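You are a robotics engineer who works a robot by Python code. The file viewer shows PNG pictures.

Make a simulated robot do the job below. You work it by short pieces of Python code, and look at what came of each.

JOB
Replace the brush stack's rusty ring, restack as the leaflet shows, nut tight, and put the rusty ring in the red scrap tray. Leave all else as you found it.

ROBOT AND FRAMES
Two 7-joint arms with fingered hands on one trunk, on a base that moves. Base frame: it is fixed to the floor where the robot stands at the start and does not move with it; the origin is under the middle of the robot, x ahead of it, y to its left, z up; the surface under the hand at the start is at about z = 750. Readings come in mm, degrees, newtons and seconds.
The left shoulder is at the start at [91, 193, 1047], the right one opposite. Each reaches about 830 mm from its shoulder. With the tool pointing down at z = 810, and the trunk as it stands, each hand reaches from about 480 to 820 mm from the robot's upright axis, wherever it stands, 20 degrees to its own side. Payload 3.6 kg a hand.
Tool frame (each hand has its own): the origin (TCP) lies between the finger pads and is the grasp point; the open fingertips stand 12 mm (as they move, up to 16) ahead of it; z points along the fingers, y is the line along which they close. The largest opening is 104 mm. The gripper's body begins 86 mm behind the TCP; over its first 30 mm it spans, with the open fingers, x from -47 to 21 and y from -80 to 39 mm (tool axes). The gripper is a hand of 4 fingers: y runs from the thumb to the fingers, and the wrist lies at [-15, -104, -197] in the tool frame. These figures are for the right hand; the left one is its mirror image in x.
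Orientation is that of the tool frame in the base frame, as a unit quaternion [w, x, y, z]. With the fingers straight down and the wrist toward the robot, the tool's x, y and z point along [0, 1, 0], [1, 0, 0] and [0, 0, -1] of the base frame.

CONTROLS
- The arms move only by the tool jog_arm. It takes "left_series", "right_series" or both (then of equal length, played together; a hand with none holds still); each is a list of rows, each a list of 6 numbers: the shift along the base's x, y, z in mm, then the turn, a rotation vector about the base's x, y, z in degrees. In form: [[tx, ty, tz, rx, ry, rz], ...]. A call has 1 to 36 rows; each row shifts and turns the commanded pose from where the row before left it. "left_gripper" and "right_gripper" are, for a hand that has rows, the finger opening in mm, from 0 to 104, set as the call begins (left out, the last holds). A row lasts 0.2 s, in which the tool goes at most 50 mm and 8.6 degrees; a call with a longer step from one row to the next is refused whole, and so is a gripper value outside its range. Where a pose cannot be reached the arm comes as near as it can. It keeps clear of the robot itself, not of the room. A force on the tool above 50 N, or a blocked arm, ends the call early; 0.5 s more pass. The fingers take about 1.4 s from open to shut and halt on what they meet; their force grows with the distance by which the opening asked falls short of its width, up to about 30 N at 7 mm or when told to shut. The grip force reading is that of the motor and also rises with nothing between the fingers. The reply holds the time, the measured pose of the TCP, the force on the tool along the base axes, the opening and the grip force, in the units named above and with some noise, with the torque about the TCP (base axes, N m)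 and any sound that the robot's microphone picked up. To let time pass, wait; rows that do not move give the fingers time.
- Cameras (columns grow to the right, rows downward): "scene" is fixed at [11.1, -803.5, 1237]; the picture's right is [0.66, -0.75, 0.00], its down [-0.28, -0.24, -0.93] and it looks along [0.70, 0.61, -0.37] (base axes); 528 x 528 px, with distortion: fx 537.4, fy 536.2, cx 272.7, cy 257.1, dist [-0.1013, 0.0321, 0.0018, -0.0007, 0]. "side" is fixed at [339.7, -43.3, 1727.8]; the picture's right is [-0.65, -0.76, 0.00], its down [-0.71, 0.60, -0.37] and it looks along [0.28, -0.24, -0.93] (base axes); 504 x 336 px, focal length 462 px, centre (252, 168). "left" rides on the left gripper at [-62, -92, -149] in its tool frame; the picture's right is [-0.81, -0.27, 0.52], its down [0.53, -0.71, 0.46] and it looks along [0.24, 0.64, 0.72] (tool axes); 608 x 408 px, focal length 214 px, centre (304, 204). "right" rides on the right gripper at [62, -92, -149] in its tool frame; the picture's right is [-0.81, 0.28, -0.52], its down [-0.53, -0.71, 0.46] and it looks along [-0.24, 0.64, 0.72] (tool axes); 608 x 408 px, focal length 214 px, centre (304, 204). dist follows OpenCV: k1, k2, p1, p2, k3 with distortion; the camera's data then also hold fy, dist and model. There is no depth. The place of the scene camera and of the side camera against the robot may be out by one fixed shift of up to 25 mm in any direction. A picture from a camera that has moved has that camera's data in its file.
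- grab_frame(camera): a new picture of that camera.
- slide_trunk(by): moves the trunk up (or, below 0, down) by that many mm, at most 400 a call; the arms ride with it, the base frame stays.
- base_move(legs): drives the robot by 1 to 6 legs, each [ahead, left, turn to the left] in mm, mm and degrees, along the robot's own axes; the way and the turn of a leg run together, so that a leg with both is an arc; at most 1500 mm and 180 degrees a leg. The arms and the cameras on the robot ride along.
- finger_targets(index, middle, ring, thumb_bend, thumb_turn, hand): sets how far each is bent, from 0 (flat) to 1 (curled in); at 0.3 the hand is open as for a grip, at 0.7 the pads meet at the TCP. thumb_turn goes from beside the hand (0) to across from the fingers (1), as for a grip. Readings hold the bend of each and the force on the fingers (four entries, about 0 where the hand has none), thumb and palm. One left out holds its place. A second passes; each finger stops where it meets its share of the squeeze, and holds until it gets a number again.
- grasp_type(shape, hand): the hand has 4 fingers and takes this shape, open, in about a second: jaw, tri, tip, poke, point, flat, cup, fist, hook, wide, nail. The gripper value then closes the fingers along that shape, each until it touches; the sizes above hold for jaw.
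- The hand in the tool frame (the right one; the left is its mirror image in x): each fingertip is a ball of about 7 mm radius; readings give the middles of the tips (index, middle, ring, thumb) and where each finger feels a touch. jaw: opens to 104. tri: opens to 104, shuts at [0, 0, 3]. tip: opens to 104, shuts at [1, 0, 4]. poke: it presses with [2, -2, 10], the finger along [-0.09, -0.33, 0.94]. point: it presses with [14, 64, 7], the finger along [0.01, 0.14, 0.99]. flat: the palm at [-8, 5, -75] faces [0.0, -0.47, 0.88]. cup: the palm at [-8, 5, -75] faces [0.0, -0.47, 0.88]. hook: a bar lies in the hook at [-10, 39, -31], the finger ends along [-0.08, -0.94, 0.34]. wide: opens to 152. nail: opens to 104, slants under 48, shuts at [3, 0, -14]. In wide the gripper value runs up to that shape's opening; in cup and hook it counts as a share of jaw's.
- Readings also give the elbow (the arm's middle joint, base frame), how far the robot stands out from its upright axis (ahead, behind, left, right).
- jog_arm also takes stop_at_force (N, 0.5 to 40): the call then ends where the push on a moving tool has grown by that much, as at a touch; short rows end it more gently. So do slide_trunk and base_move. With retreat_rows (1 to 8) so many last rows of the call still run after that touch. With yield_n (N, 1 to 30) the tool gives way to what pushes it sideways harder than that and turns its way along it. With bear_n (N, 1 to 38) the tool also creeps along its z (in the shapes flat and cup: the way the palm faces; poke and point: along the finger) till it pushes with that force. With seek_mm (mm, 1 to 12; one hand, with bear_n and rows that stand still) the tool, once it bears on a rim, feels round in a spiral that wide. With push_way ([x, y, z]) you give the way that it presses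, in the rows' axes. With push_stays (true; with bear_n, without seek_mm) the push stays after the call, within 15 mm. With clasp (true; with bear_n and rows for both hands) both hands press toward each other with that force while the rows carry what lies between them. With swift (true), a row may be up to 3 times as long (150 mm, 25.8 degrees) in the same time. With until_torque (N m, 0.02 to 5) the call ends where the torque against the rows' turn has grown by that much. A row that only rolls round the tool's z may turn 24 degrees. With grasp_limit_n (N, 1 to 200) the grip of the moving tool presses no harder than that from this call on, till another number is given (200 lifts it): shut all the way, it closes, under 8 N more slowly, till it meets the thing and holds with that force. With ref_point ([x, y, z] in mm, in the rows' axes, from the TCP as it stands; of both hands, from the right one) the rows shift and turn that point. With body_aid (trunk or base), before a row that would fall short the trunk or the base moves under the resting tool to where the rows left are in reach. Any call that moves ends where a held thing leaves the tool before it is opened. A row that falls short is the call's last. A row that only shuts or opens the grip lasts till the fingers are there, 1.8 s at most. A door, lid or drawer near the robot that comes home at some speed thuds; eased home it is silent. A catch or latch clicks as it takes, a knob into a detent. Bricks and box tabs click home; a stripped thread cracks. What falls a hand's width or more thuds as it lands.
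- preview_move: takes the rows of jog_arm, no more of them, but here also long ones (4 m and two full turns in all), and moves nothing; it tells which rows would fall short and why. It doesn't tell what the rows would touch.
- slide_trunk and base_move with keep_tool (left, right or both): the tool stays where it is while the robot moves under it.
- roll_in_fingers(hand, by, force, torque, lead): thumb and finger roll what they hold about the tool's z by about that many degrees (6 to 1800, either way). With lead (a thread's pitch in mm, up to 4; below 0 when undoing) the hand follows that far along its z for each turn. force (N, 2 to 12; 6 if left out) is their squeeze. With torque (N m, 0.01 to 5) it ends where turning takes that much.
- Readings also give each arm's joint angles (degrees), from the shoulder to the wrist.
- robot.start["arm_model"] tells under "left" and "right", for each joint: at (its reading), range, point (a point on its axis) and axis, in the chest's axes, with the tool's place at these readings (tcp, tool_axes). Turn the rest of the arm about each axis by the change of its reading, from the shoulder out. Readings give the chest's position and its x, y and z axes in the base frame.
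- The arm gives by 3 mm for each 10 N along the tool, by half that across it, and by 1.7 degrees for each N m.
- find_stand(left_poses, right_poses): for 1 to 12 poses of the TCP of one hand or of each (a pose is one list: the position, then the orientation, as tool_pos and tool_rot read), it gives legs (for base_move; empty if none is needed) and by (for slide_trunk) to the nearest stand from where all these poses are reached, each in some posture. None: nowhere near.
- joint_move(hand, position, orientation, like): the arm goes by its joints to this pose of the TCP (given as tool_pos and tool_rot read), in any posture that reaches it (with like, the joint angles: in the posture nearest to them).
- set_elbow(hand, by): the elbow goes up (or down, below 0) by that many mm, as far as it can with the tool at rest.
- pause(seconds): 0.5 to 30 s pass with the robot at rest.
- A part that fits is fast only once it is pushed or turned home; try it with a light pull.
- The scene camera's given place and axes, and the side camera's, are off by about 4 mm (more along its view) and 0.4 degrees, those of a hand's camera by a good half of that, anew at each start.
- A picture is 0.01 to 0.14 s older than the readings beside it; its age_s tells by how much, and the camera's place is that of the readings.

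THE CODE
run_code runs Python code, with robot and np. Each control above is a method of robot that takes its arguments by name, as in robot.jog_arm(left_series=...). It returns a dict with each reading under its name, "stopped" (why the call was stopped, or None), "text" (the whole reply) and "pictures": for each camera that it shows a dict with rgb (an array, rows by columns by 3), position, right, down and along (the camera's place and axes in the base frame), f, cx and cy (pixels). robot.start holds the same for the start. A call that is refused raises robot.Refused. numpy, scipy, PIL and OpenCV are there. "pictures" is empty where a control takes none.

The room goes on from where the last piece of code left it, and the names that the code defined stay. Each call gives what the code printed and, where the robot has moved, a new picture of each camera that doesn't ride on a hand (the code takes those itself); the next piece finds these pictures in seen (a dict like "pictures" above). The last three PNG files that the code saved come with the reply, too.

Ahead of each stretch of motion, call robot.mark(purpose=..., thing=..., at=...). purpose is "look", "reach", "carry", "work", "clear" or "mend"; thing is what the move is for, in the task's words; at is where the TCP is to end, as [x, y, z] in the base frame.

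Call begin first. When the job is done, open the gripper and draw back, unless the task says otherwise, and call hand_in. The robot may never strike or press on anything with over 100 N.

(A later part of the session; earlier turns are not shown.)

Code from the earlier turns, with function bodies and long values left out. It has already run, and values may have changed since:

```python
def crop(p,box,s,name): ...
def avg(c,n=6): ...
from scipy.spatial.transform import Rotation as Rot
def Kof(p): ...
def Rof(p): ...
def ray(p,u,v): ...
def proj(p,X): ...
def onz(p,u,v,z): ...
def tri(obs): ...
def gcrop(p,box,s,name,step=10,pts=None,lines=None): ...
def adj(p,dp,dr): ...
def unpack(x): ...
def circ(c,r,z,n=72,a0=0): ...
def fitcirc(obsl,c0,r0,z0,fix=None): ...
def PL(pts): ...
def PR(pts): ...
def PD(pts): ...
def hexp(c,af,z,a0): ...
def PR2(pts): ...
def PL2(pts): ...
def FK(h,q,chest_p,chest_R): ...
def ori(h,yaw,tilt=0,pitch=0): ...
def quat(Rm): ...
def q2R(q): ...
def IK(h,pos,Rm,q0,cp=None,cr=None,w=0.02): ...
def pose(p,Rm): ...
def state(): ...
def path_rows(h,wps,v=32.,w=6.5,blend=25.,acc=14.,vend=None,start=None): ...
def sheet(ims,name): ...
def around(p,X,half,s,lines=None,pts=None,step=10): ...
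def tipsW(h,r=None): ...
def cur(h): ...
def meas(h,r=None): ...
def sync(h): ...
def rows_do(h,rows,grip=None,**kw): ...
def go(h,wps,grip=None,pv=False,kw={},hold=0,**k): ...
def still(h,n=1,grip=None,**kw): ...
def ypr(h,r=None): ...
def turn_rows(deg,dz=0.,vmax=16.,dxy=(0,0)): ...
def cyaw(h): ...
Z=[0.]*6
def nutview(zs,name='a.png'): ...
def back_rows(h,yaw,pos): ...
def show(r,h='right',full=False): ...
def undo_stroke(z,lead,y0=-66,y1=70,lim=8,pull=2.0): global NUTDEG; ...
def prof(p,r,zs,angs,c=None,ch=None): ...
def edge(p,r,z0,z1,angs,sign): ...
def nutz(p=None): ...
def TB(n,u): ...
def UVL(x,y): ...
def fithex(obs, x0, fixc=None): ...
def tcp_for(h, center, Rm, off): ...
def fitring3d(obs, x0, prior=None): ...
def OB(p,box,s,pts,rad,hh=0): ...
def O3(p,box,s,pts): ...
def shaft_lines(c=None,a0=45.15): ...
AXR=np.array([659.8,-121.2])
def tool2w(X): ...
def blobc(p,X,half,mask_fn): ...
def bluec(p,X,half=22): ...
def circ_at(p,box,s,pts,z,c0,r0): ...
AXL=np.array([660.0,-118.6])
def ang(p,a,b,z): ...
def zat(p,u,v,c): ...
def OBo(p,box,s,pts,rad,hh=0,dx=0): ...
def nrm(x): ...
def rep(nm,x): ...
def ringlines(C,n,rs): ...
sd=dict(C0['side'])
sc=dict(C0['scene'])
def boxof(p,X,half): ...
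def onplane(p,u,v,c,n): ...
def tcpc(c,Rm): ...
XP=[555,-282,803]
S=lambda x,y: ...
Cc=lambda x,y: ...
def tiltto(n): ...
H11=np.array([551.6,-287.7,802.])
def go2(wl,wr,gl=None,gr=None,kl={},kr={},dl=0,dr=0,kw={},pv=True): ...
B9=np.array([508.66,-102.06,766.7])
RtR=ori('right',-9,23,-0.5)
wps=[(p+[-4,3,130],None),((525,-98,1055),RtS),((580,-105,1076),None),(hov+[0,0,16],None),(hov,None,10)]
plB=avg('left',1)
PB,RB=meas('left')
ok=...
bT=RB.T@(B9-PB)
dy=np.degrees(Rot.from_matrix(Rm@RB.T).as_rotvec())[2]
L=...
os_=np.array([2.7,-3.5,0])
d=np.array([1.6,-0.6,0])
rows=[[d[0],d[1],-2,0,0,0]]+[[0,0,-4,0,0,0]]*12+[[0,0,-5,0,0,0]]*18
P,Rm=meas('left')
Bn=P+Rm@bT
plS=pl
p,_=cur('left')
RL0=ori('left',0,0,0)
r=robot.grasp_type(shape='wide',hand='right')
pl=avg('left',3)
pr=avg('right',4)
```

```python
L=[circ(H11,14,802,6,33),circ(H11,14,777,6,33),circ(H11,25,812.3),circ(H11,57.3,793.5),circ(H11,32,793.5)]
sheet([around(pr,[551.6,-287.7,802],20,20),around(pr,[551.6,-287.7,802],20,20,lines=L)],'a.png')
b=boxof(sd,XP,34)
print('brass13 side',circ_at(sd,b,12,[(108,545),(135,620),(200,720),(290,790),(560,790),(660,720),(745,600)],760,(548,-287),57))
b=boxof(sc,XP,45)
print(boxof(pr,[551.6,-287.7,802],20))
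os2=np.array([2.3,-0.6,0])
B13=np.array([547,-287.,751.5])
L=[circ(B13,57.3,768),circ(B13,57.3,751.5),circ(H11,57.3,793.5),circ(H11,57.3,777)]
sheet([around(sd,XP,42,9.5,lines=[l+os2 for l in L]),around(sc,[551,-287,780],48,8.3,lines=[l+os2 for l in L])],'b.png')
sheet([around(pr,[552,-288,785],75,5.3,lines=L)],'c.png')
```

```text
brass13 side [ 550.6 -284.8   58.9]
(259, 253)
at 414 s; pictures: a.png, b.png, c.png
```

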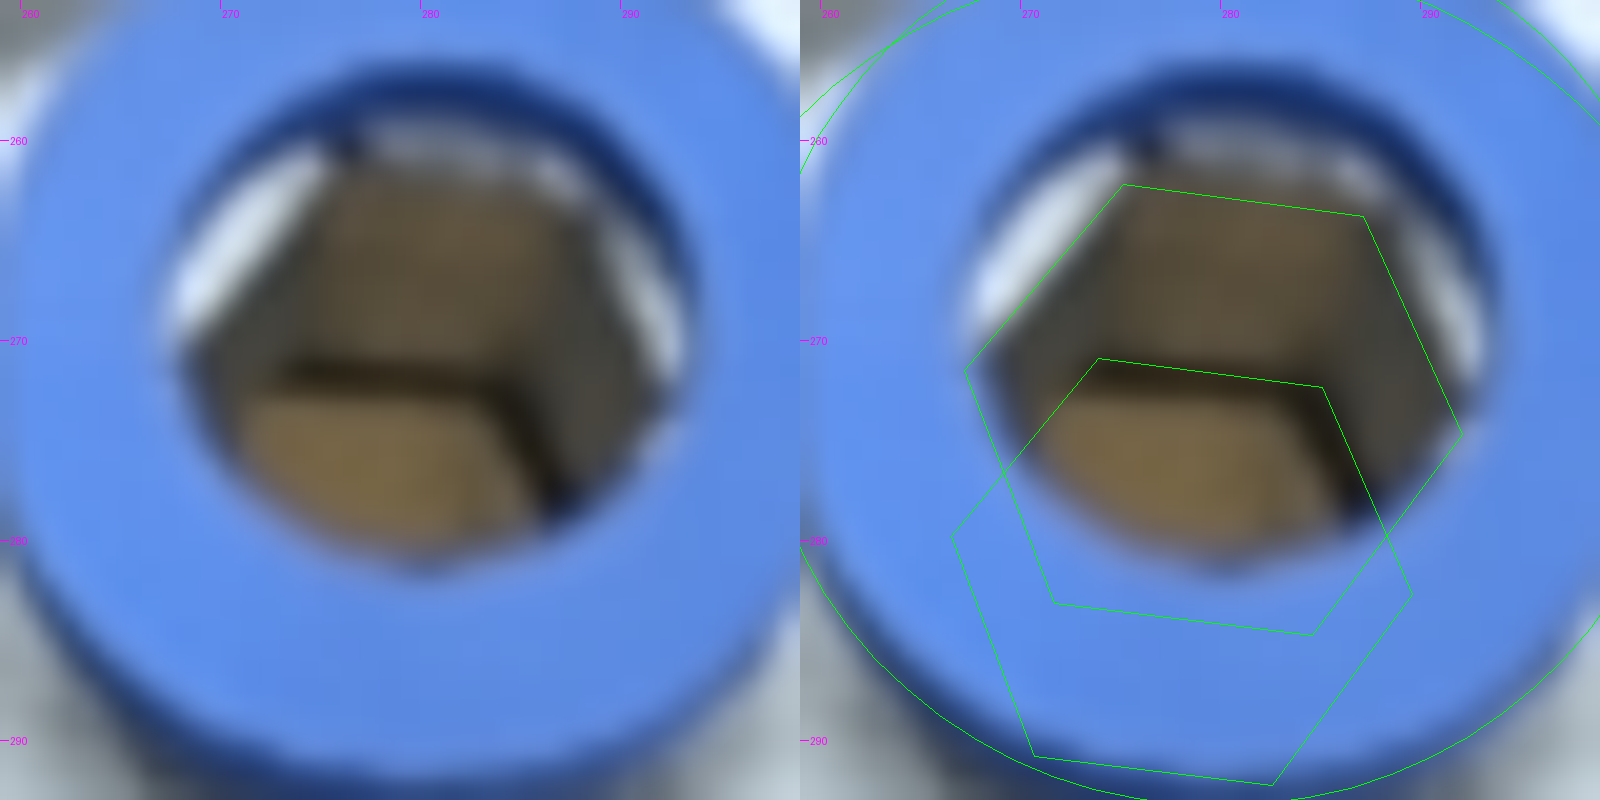

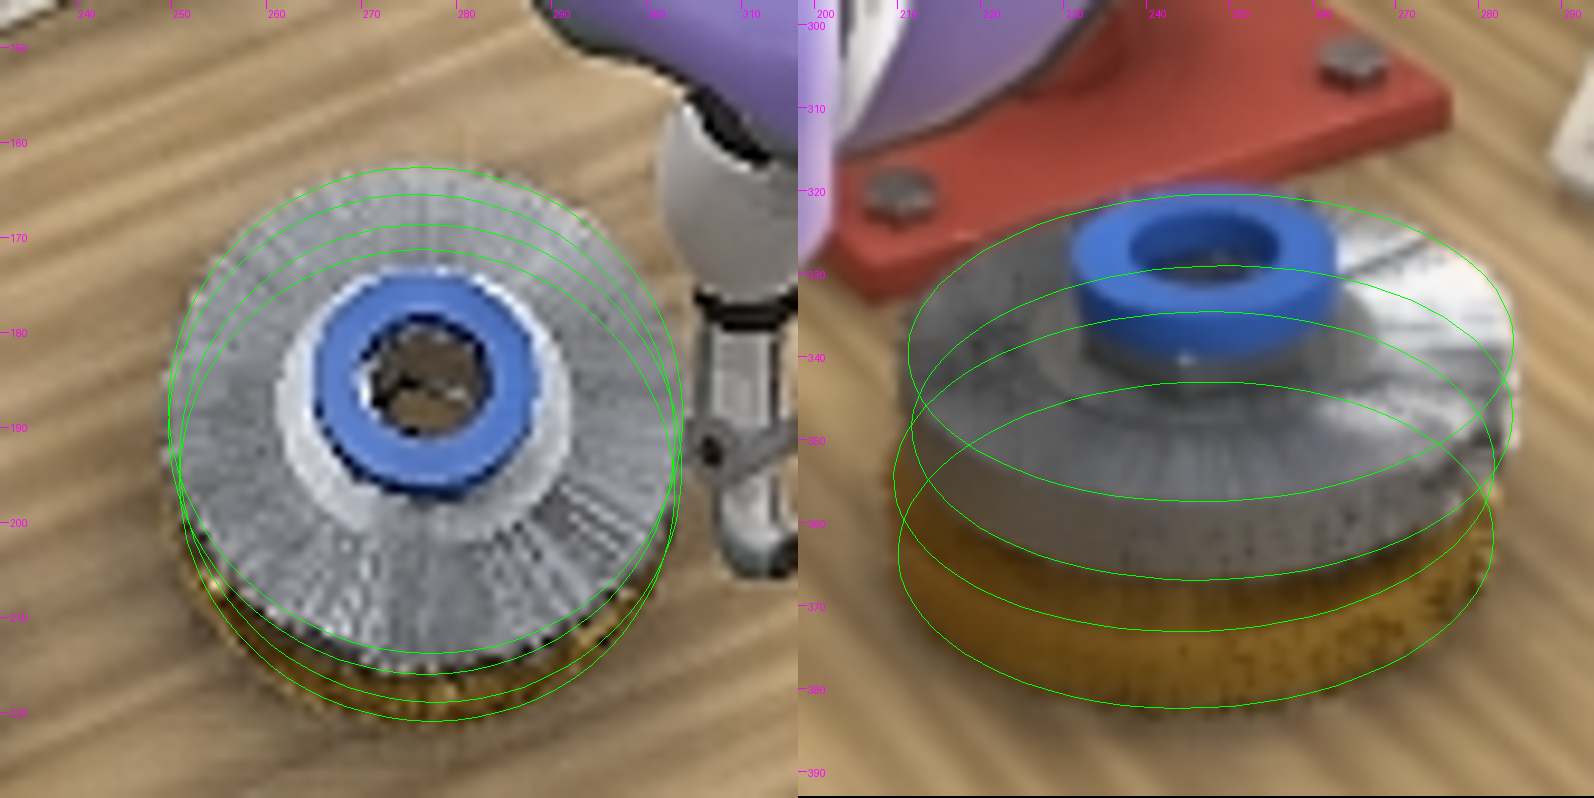

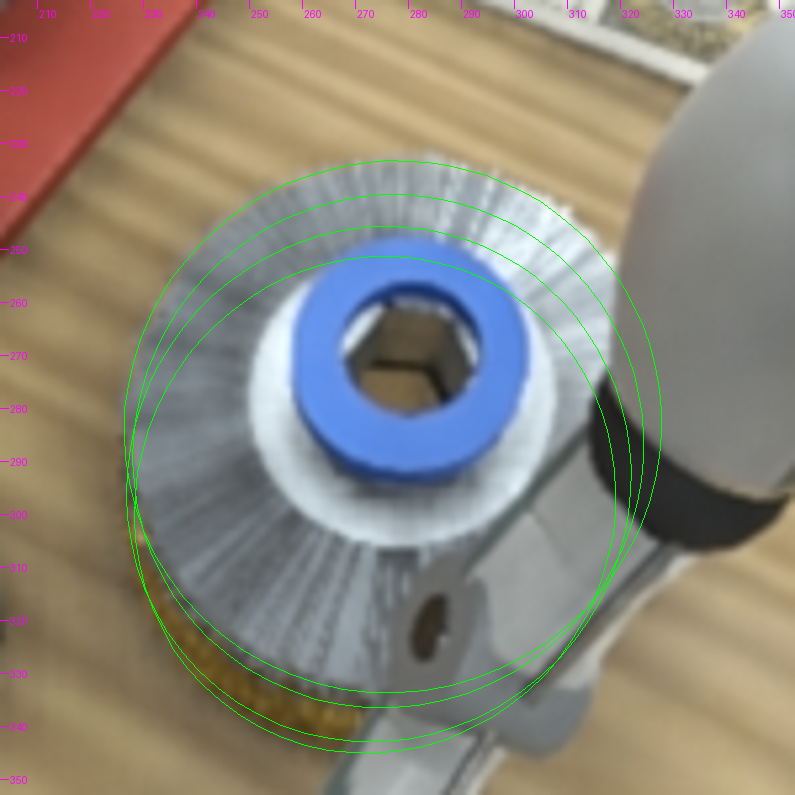

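```python
B11=np.array([552.2,-288.0,777.0])
gR=tcp_for('right',B11+[0,0,4.3],RtR,[3.5,4,2]); print(gR)
robot.mark(purpose='reach',thing='steel ring with its spacer',at=[float(x) for x in gR])
r=go('right',[(gR+[0,0,50],None),(gR+[0,0,24],None,14)],grip=137,blend=12,vend=5)
r=go('right',[(gR,None,5)],kw=dict(stop_at_force=3))
print(tipsW('right'))
prA=avg('right',3); sc['rgb']=avg('scene',2)['rgb']
L=[circ(B11,14,802,6,34),circ(B11,25,812.3),circ(B11,57.3,793.5),circ(B11,57.3,777)]
sheet([around(prA,B11+[0,0,20],120,3.5,lines=L),around(sc,[551,-287,790],70,6,lines=[l+os2 for l in L])],'a.png')
RtS=ori('right',2.2,23,-0.5)
hov=np.array([AXR[0]-5,AXR[1]-4.5,1052.])
p,_=cur('right')
wps=[(p+[-2,0,110],None),((548,-240,1020),RtS),((575,-185,1076),None),(hov+[0,0,18],None),(hov,None,10)]
rows=path_rows('right',[(p+[0,0,12],None)]+wps,v=32,acc=9)
print(robot.preview_move(right_series=rows)['text'].split('\n')[0],len(rows))
```

```text
[ 547.62 -291.33  781.74]
t 415.2 pos [548.1, -291.4, 806.1] F [-0.6, -0.4, 0.0] T [0.01, 0.02, -0.03] w 137.7 gf 0.0 ff [0.0, 0.0, 0.0, 0.0, 0.0]     meas-cmd [ 0.48 -0.07  0.36] [ 0.03 -0.17 -0.33]
t 416.6 pos [549.8, -291.1, 783.1] F [-0.2, 0.3, -0.5] T [0.01, -0.02, -0.01] w 138.4 gf 0.1 ff [0.1, 0.0, 0.0, 0.1, 0.1]     meas-cmd [2.18 0.23 1.36] [ 0.03 -0.17 -0.33]
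[[ 623.58 -300.18  794.04]
 [ 622.26 -315.62  785.41]
 [ 619.88 -331.5   783.8 ]
 [ 474.64 -281.79  788.99]]
every row is in reach 18
at 417 s; pictures: scene, side, a.png
```

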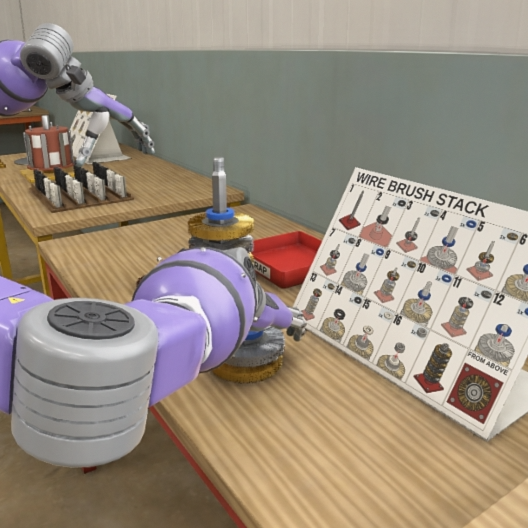

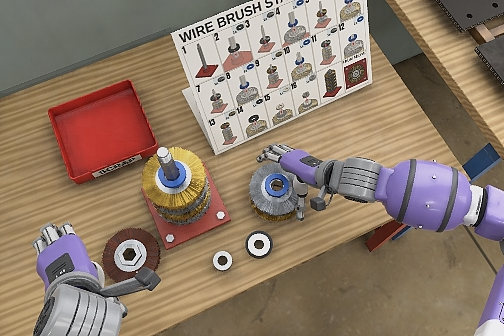

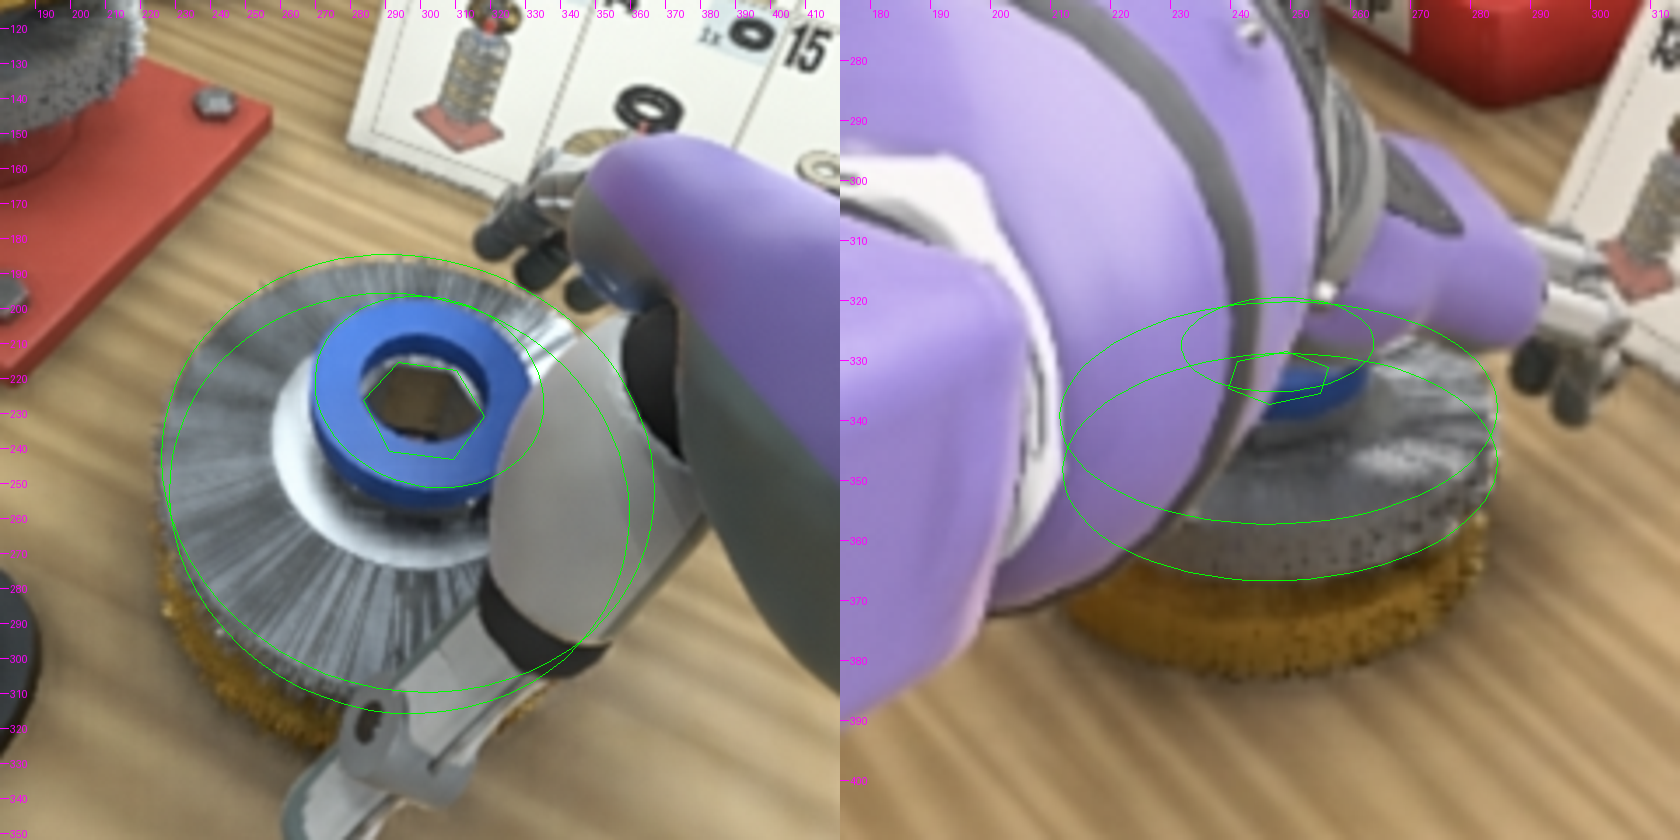

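```python
r=rows_do('right',[[-1.5,0,-1.6,0,0,0],Z,Z],grip=0,grasp_limit_n=200); print(tipsW('right'))
prB=avg('right',1); PB,RB=meas('right')
ok=99<r['right_grip_width']<118 and not r['stopped']
if ok:
    robot.mark(purpose='carry',thing='steel ring with its spacer onto the shaft',at=[655,-126,952])
    p,_=cur('right'); r=go('right',[(p+[0,0,14],None,8)])
    ok=-6.5<r['right_force'][2]<-2.8 and not r['stopped'] and r['right_grip_width']>99
if ok:
    r=go('right',wps,v=32,acc=9)
pr=avg('right',1); pl=avg('left',1); sd['rgb']=avg('side',1)['rgb']; sc['rgb']=avg('scene',1)['rgb']
P,Rm=meas('right'); bT=RB.T@(B11-PB); Bn=P+Rm@bT; print('ring bottom centre',Bn,bT)
dy=np.degrees(Rot.from_matrix(Rm@RB.T).as_rotvec())[2]; print(34+dy)
L=[circ(Bn,57.3,Bn[2]+16.7),circ(Bn,57.3,Bn[2]),circ(Bn,14,Bn[2]+25,6,34+dy),circ(Bn,25,Bn[2]+35.3),circ(AXR,10,1038.6)]
L0=[circ(B11,14,802,6,34),circ(B11,25,812.3),circ(B11,57.3,793.5),circ(B11,57.3,777)]
sheet([around(pr,Bn+[0,0,20],85,5,lines=L),around(prB,B11+[0,0,20],85,5,lines=L0)],'a.png')
os_=np.array([2.9,-0.9,0])
sheet([around(sd,Bn+[0,0,15],50,8,lines=[l+os_ for l in L]),around(sc,Bn,45,9,lines=[l+os_ for l in L])],'b.png')
sheet([around(pl,Bn,90,5,lines=[l+[0.2,2.6,0] for l in L])],'c.png')
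```

```text
t 417.7 pos [546.6, -292.6, 781.8] F [1.3, 0.1, 0.7] T [0.0, 0.02, 0.0] w 119.9 gf 0.0 ff [0.5, 0.1, 0.0, 0.1, 0.0]     meas-cmd [ 0.48 -1.27  1.66] [ 0.09 -0.42 -0.37]
[[ 614.19 -298.94  787.51]
 [ 609.72 -312.73  778.51]
 [ 606.7  -328.96  774.38]
 [ 478.31 -283.09  783.02]]
ring bottom centre [ 552.2 -288.   777. ] [3.09 4.7  6.62]
34.0
at 418 s; pictures: scene, side, a.png, b.png, c.png
```

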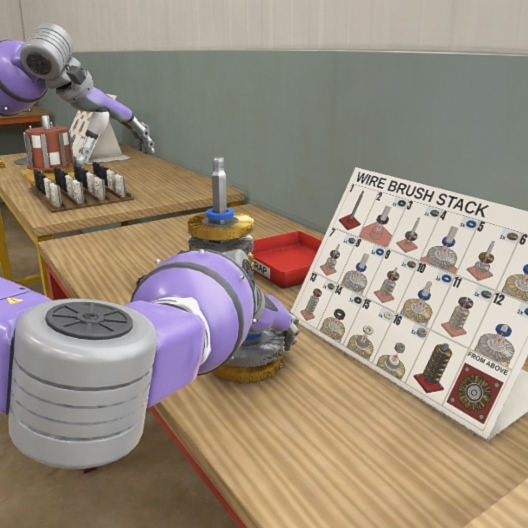

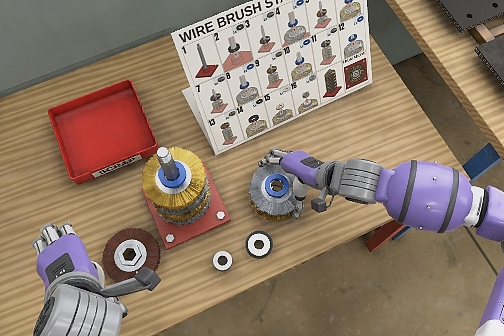

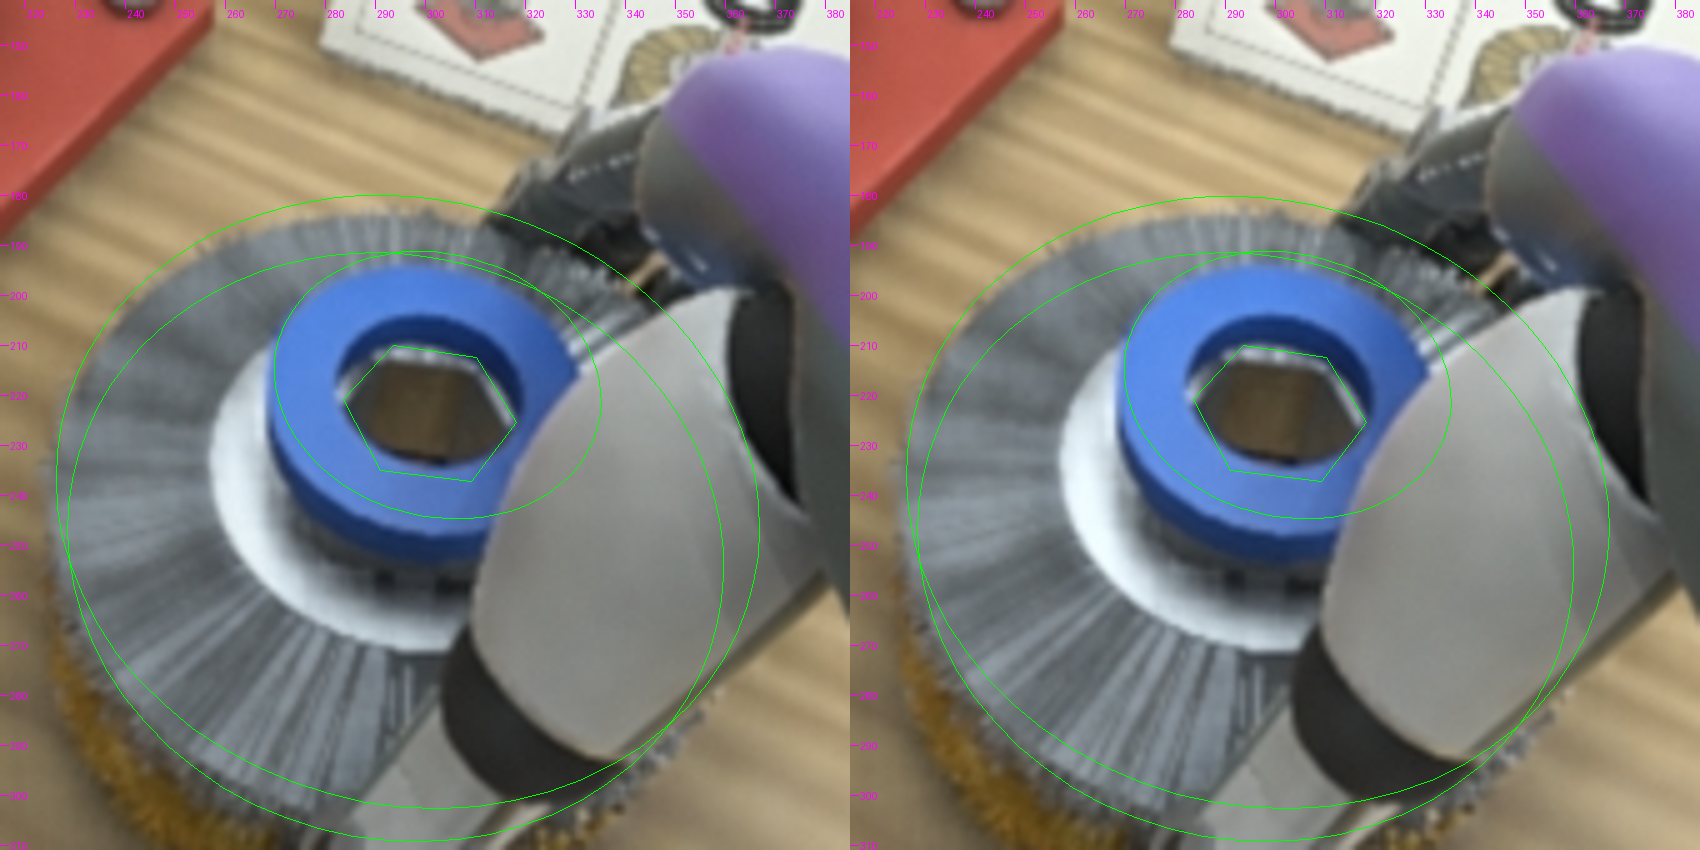

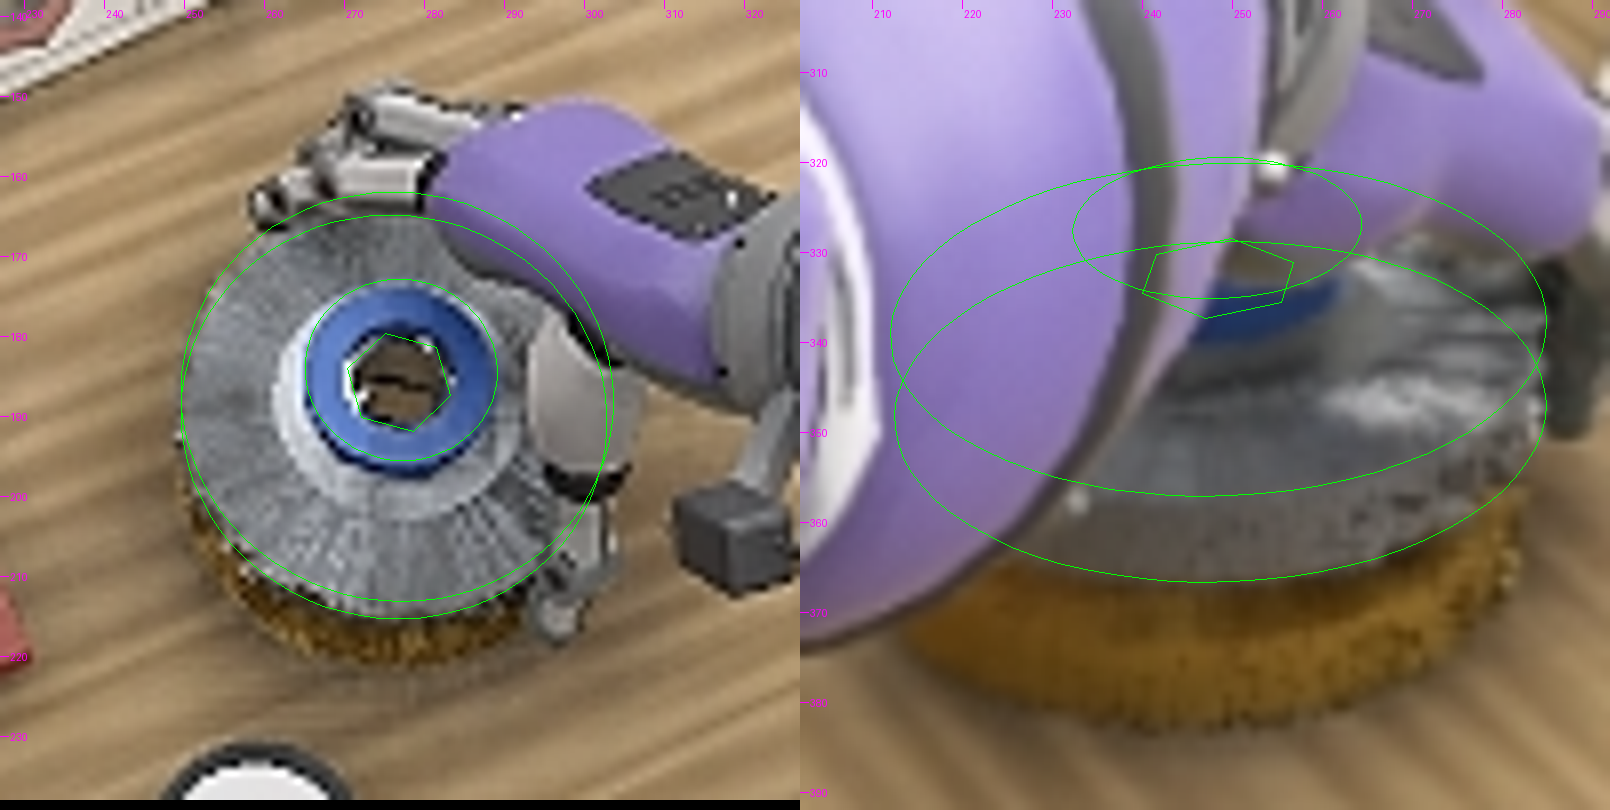

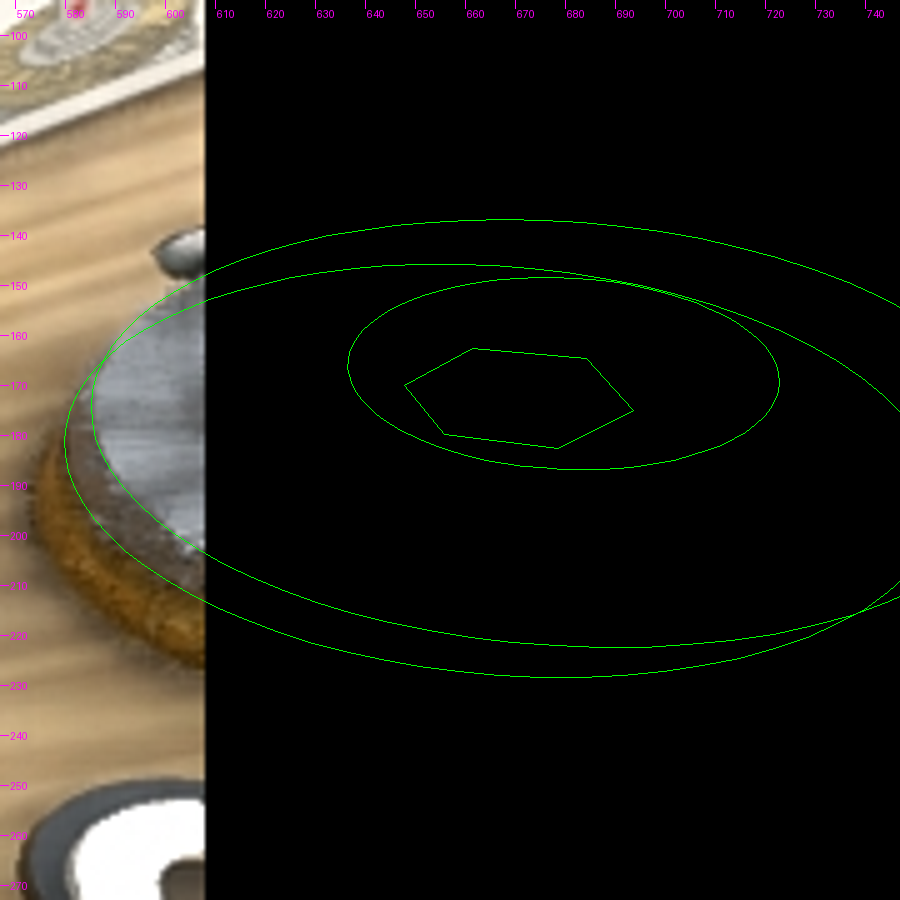

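```python
r=still('right',2,grip=0,grasp_limit_n=200); print(tipsW('right'))
prB=avg('right',1); PB,RB=meas('right')
ok=99<r['right_grip_width']<118 and not r['stopped'] and r['right_gripper_force']>20
if ok:
    robot.mark(purpose='carry',thing='steel ring with its spacer onto the shaft',at=[655,-126,952])
    p,_=cur('right'); r=go('right',[(p+[0,0,14],None,8)])
    ok=-6.5<r['right_force'][2]<-2.8 and not r['stopped'] and r['right_grip_width']>99
if ok:
    r=go('right',wps,v=32,acc=9)
pr=avg('right',1); pl=avg('left',1); sd['rgb']=avg('side',1)['rgb']; sc['rgb']=avg('scene',1)['rgb']
P,Rm=meas('right'); bT=RB.T@(B11-PB); Bn=P+Rm@bT; print('ring bottom centre',Bn,bT)
dy=np.degrees(Rot.from_matrix(Rm@RB.T).as_rotvec())[2]; print(34+dy)
L=[circ(Bn,57.3,Bn[2]+16.7),circ(Bn,57.3,Bn[2]),circ(Bn,14,Bn[2]+25,6,34+dy),circ(Bn,25,Bn[2]+35.3),circ(AXR,10,1038.6)]
sheet([around(pr,Bn+[0,0,20],85,5,lines=L),around(prB,B11+[0,0,20],85,5,lines=L0)],'a.png')
sheet([around(sd,Bn+[0,0,15],50,8,lines=[l+os_ for l in L]),around(sc,Bn,45,9,lines=[l+os_ for l in L])],'b.png')
sheet([around(pl,Bn,90,5,lines=[l+[0.2,2.6,0] for l in L])],'c.png')
```

```text
t 418.9 pos [546.7, -292.8, 782.3] F [0.3, -1.1, 2.1] T [-0.01, -0.12, -0.01] w 113.5 gf 10.2 ff [6.5, 2.6, 0.0, 8.1, 0.0]     meas-cmd [ 0.58 -1.47  2.16] [ 0.08 -0.57 -0.4 ]
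[[ 612.1  -298.32  787.27]
 [ 608.15 -312.91  776.89]
 [ 601.24 -327.5   773.43]
 [ 485.1  -282.9   781.35]]
ring bottom centre [ 552.2 -288.   777. ] [3.06 4.54 7.17]
34.0
at 419 s; pictures: scene, side, a.png, b.png, c.png
```

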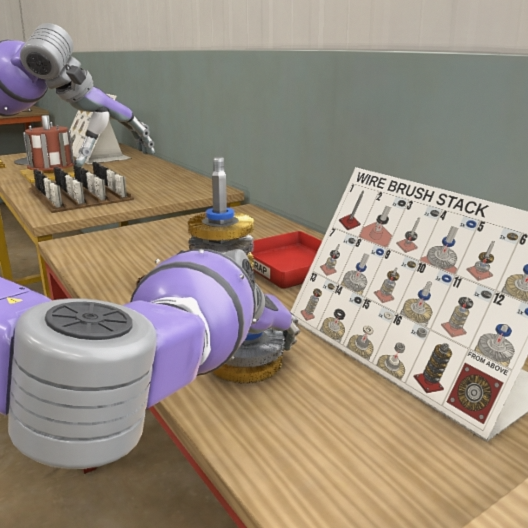

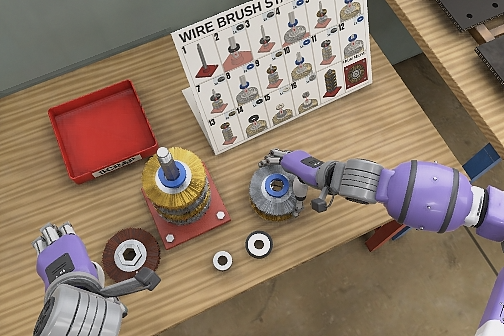

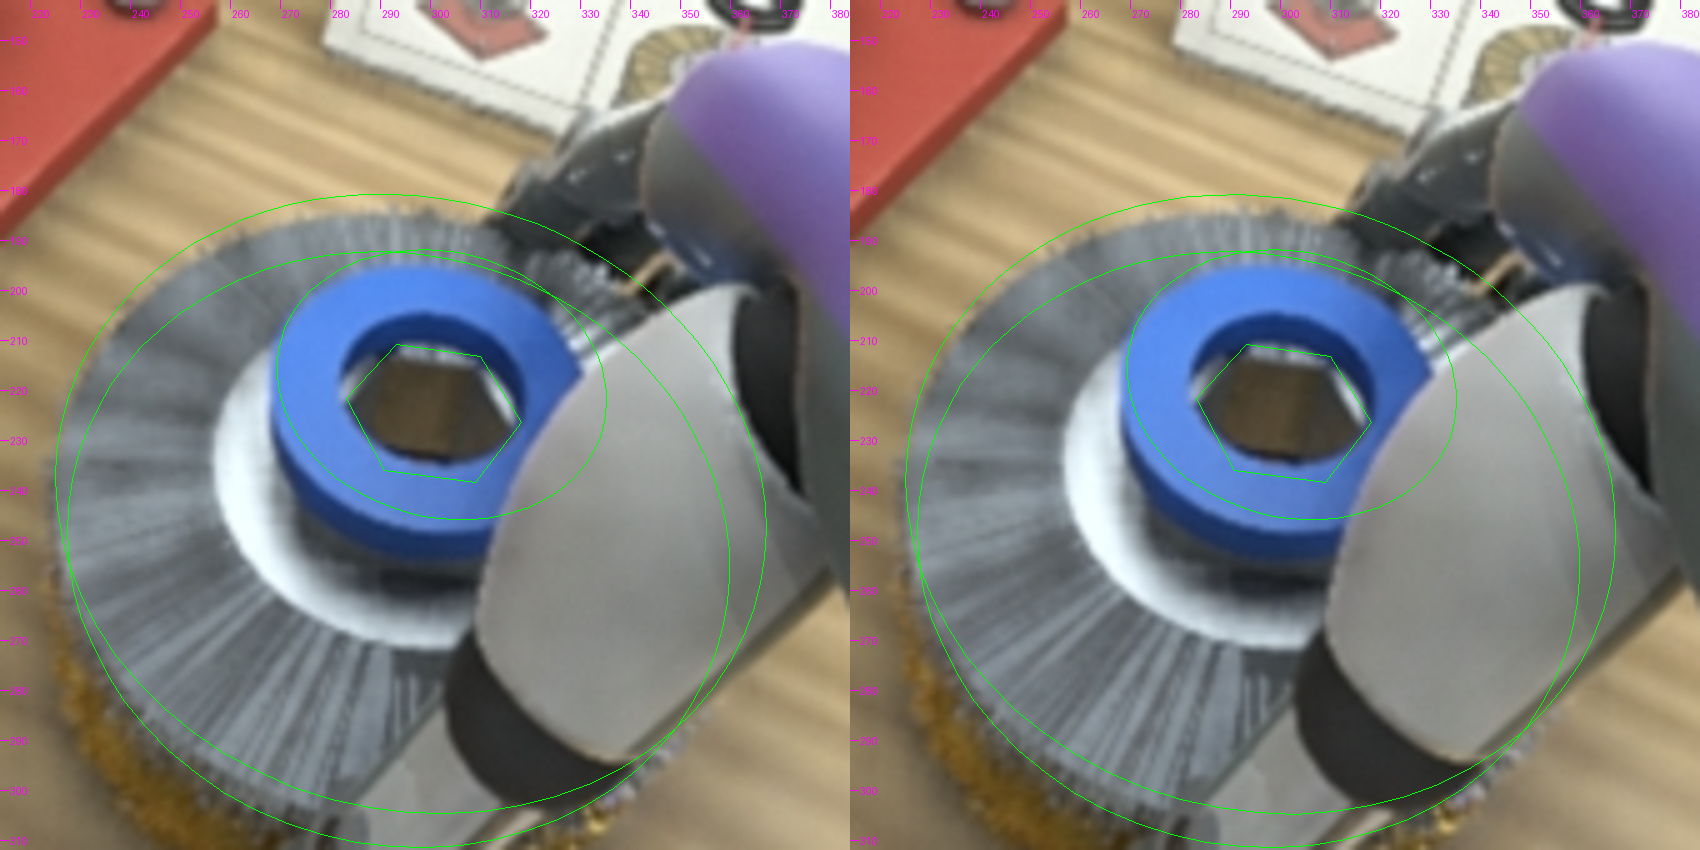

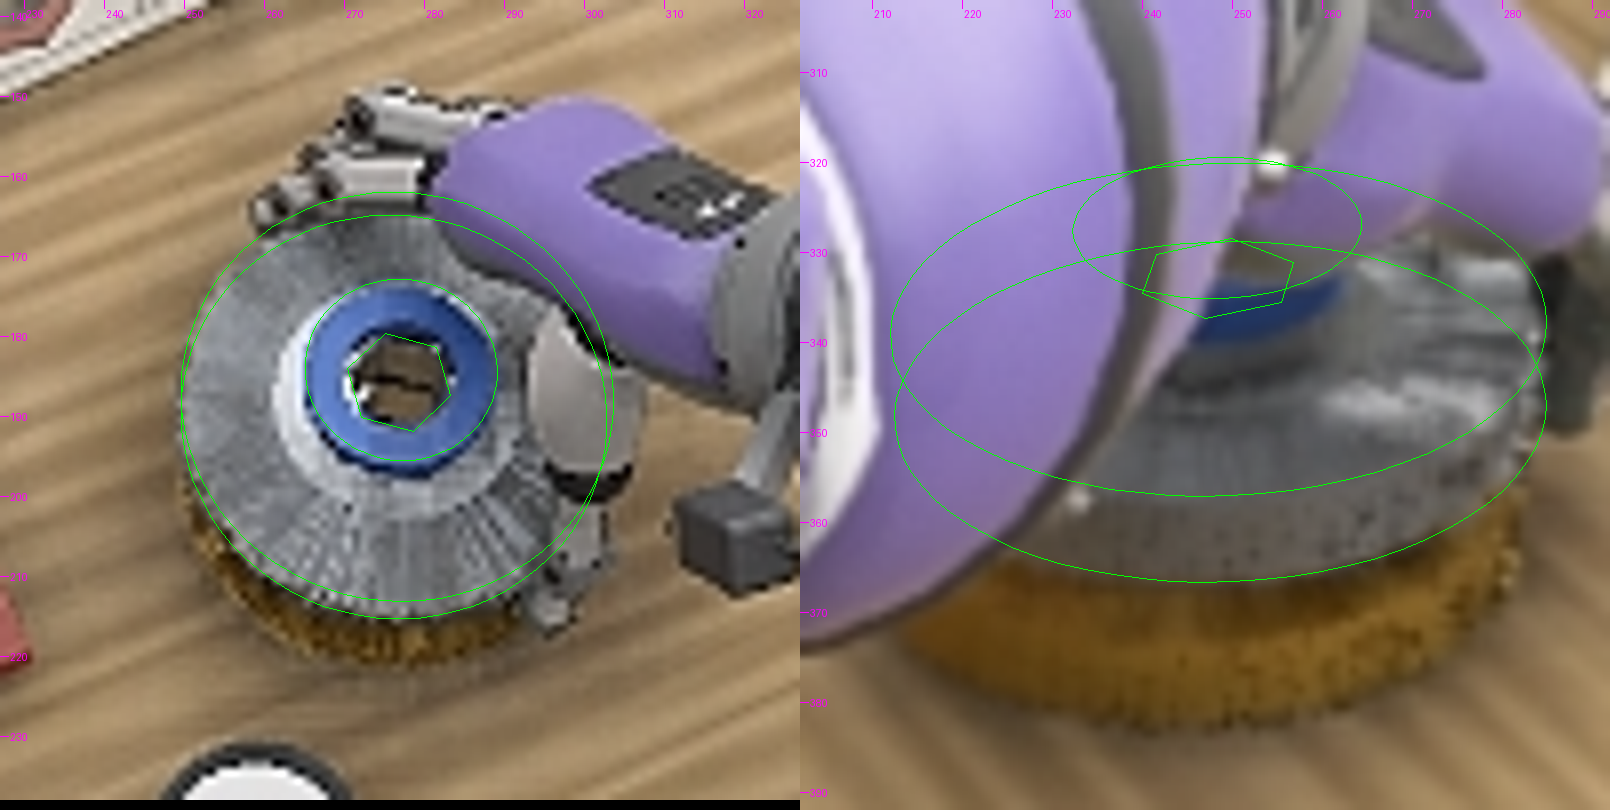

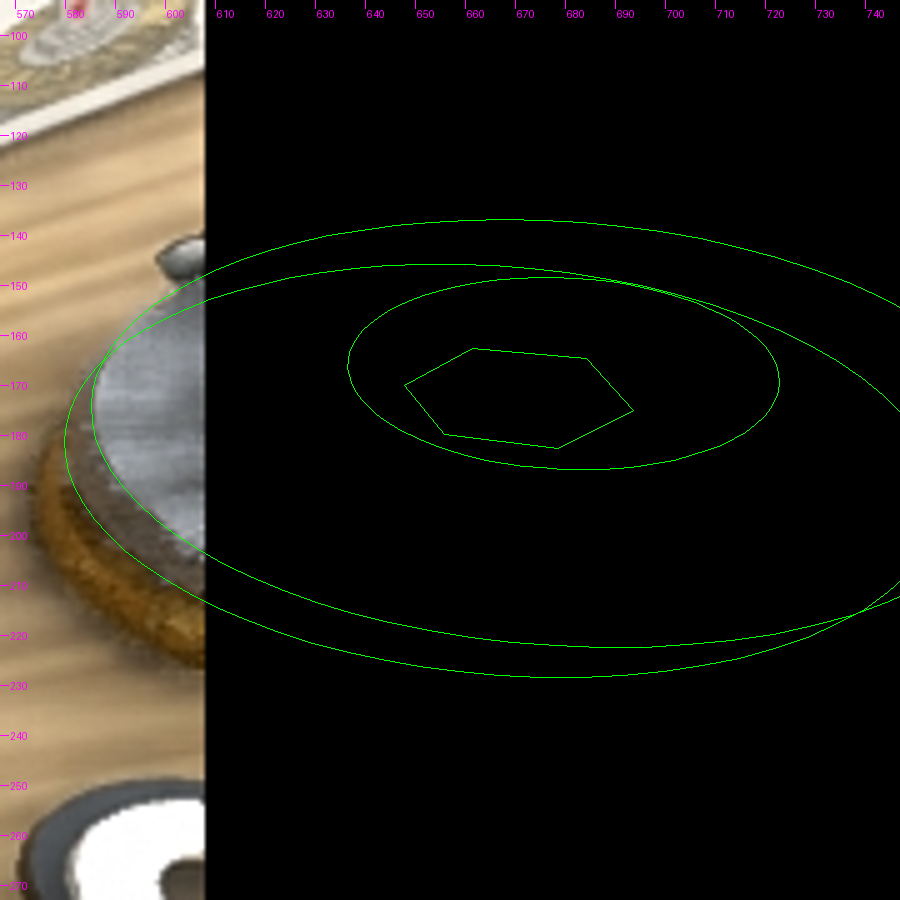

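```python
r=still('right',5,grip=0,grasp_limit_n=200); print(tipsW('right'))
prB=avg('right',1); PB,RB=meas('right')
ok=99<r['right_grip_width']<118 and not r['stopped'] and r['right_gripper_force']>20
if ok:
    robot.mark(purpose='carry',thing='steel ring with its spacer onto the shaft',at=[655,-126,952])
    p,_=cur('right'); r=go('right',[(p+[0,0,14],None,8)])
    ok=-6.5<r['right_force'][2]<-2.8 and not r['stopped'] and r['right_grip_width']>99
if ok:
    r=go('right',wps,v=32,acc=9)
    pr=avg('right',1); pl=avg('left',1); sd['rgb']=avg('side',1)['rgb']; sc['rgb']=avg('scene',1)['rgb']
    P,Rm=meas('right'); bT=RB.T@(B11-PB); Bn=P+Rm@bT; print('ring bottom centre',Bn,bT)
    dy=np.degrees(Rot.from_matrix(Rm@RB.T).as_rotvec())[2]; print(34+dy)
    L=[circ(Bn,57.3,Bn[2]+16.7),circ(Bn,57.3,Bn[2]),circ(Bn,14,Bn[2]+25,6,34+dy),circ(Bn,25,Bn[2]+35.3),circ(AXR,10,1038.6)]
    sheet([around(pr,Bn+[0,0,20],85,5,lines=L),around(prB,B11+[0,0,20],85,5,lines=L0)],'a.png')
    sheet([around(sd,Bn+[0,0,15],50,8,lines=[l+os_ for l in L]),around(sc,Bn,45,9,lines=[l+os_ for l in L])],'b.png')
    sheet([around(pl,Bn,90,5,lines=[l+[0.2,2.6,0] for l in L])],'c.png')
else: print(r['text'])
```

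```text
t 420.4 pos [546.1, -292.1, 781.5] F [-2.6, -1.0, 2.6] T [0.0, -0.12, -0.02] w 111.8 gf 22.6 ff [14.9, 7.2, 0.1, 24.3, 0.1]     meas-cmd [-0.02 -0.77  1.36] [ 0.07 -0.61 -0.25]
[[ 611.51 -297.44  786.51]
 [ 607.61 -312.04  776.13]
 [ 600.74 -326.65  772.66]
 [ 486.51 -282.42  779.15]]
t 421.3 pos [546.9, -292.9, 794.5] F [0.1, -1.3, -3.6] T [-0.06, 0.03, -0.01] w 100.1 gf 29.6 ff [21.3, 11.8, 0.0, 34.9, 0.1]     meas-cmd [ 0.78 -1.57  0.36] [ 0.03 -0.17 -0.33]
t 425.2 pos [656.8, -127.2, 1050.7] F [0.8, 0.1, -4.4] T [-0.03, 0.03, -0.04] w 100.1 gf 29.6 ff [23.0, 12.3, 0.1, 37.1, 0.0]     meas-cmd [ 2.  -1.5 -1.3] [ 0.01 -0.22 -0.28]
ring bottom centre [ 661.96 -122.01 1046.15] [2.81 5.28 6.21]
45.16739550494039
at 425 s; pictures: scene, side, a.png, b.png, c.png
```

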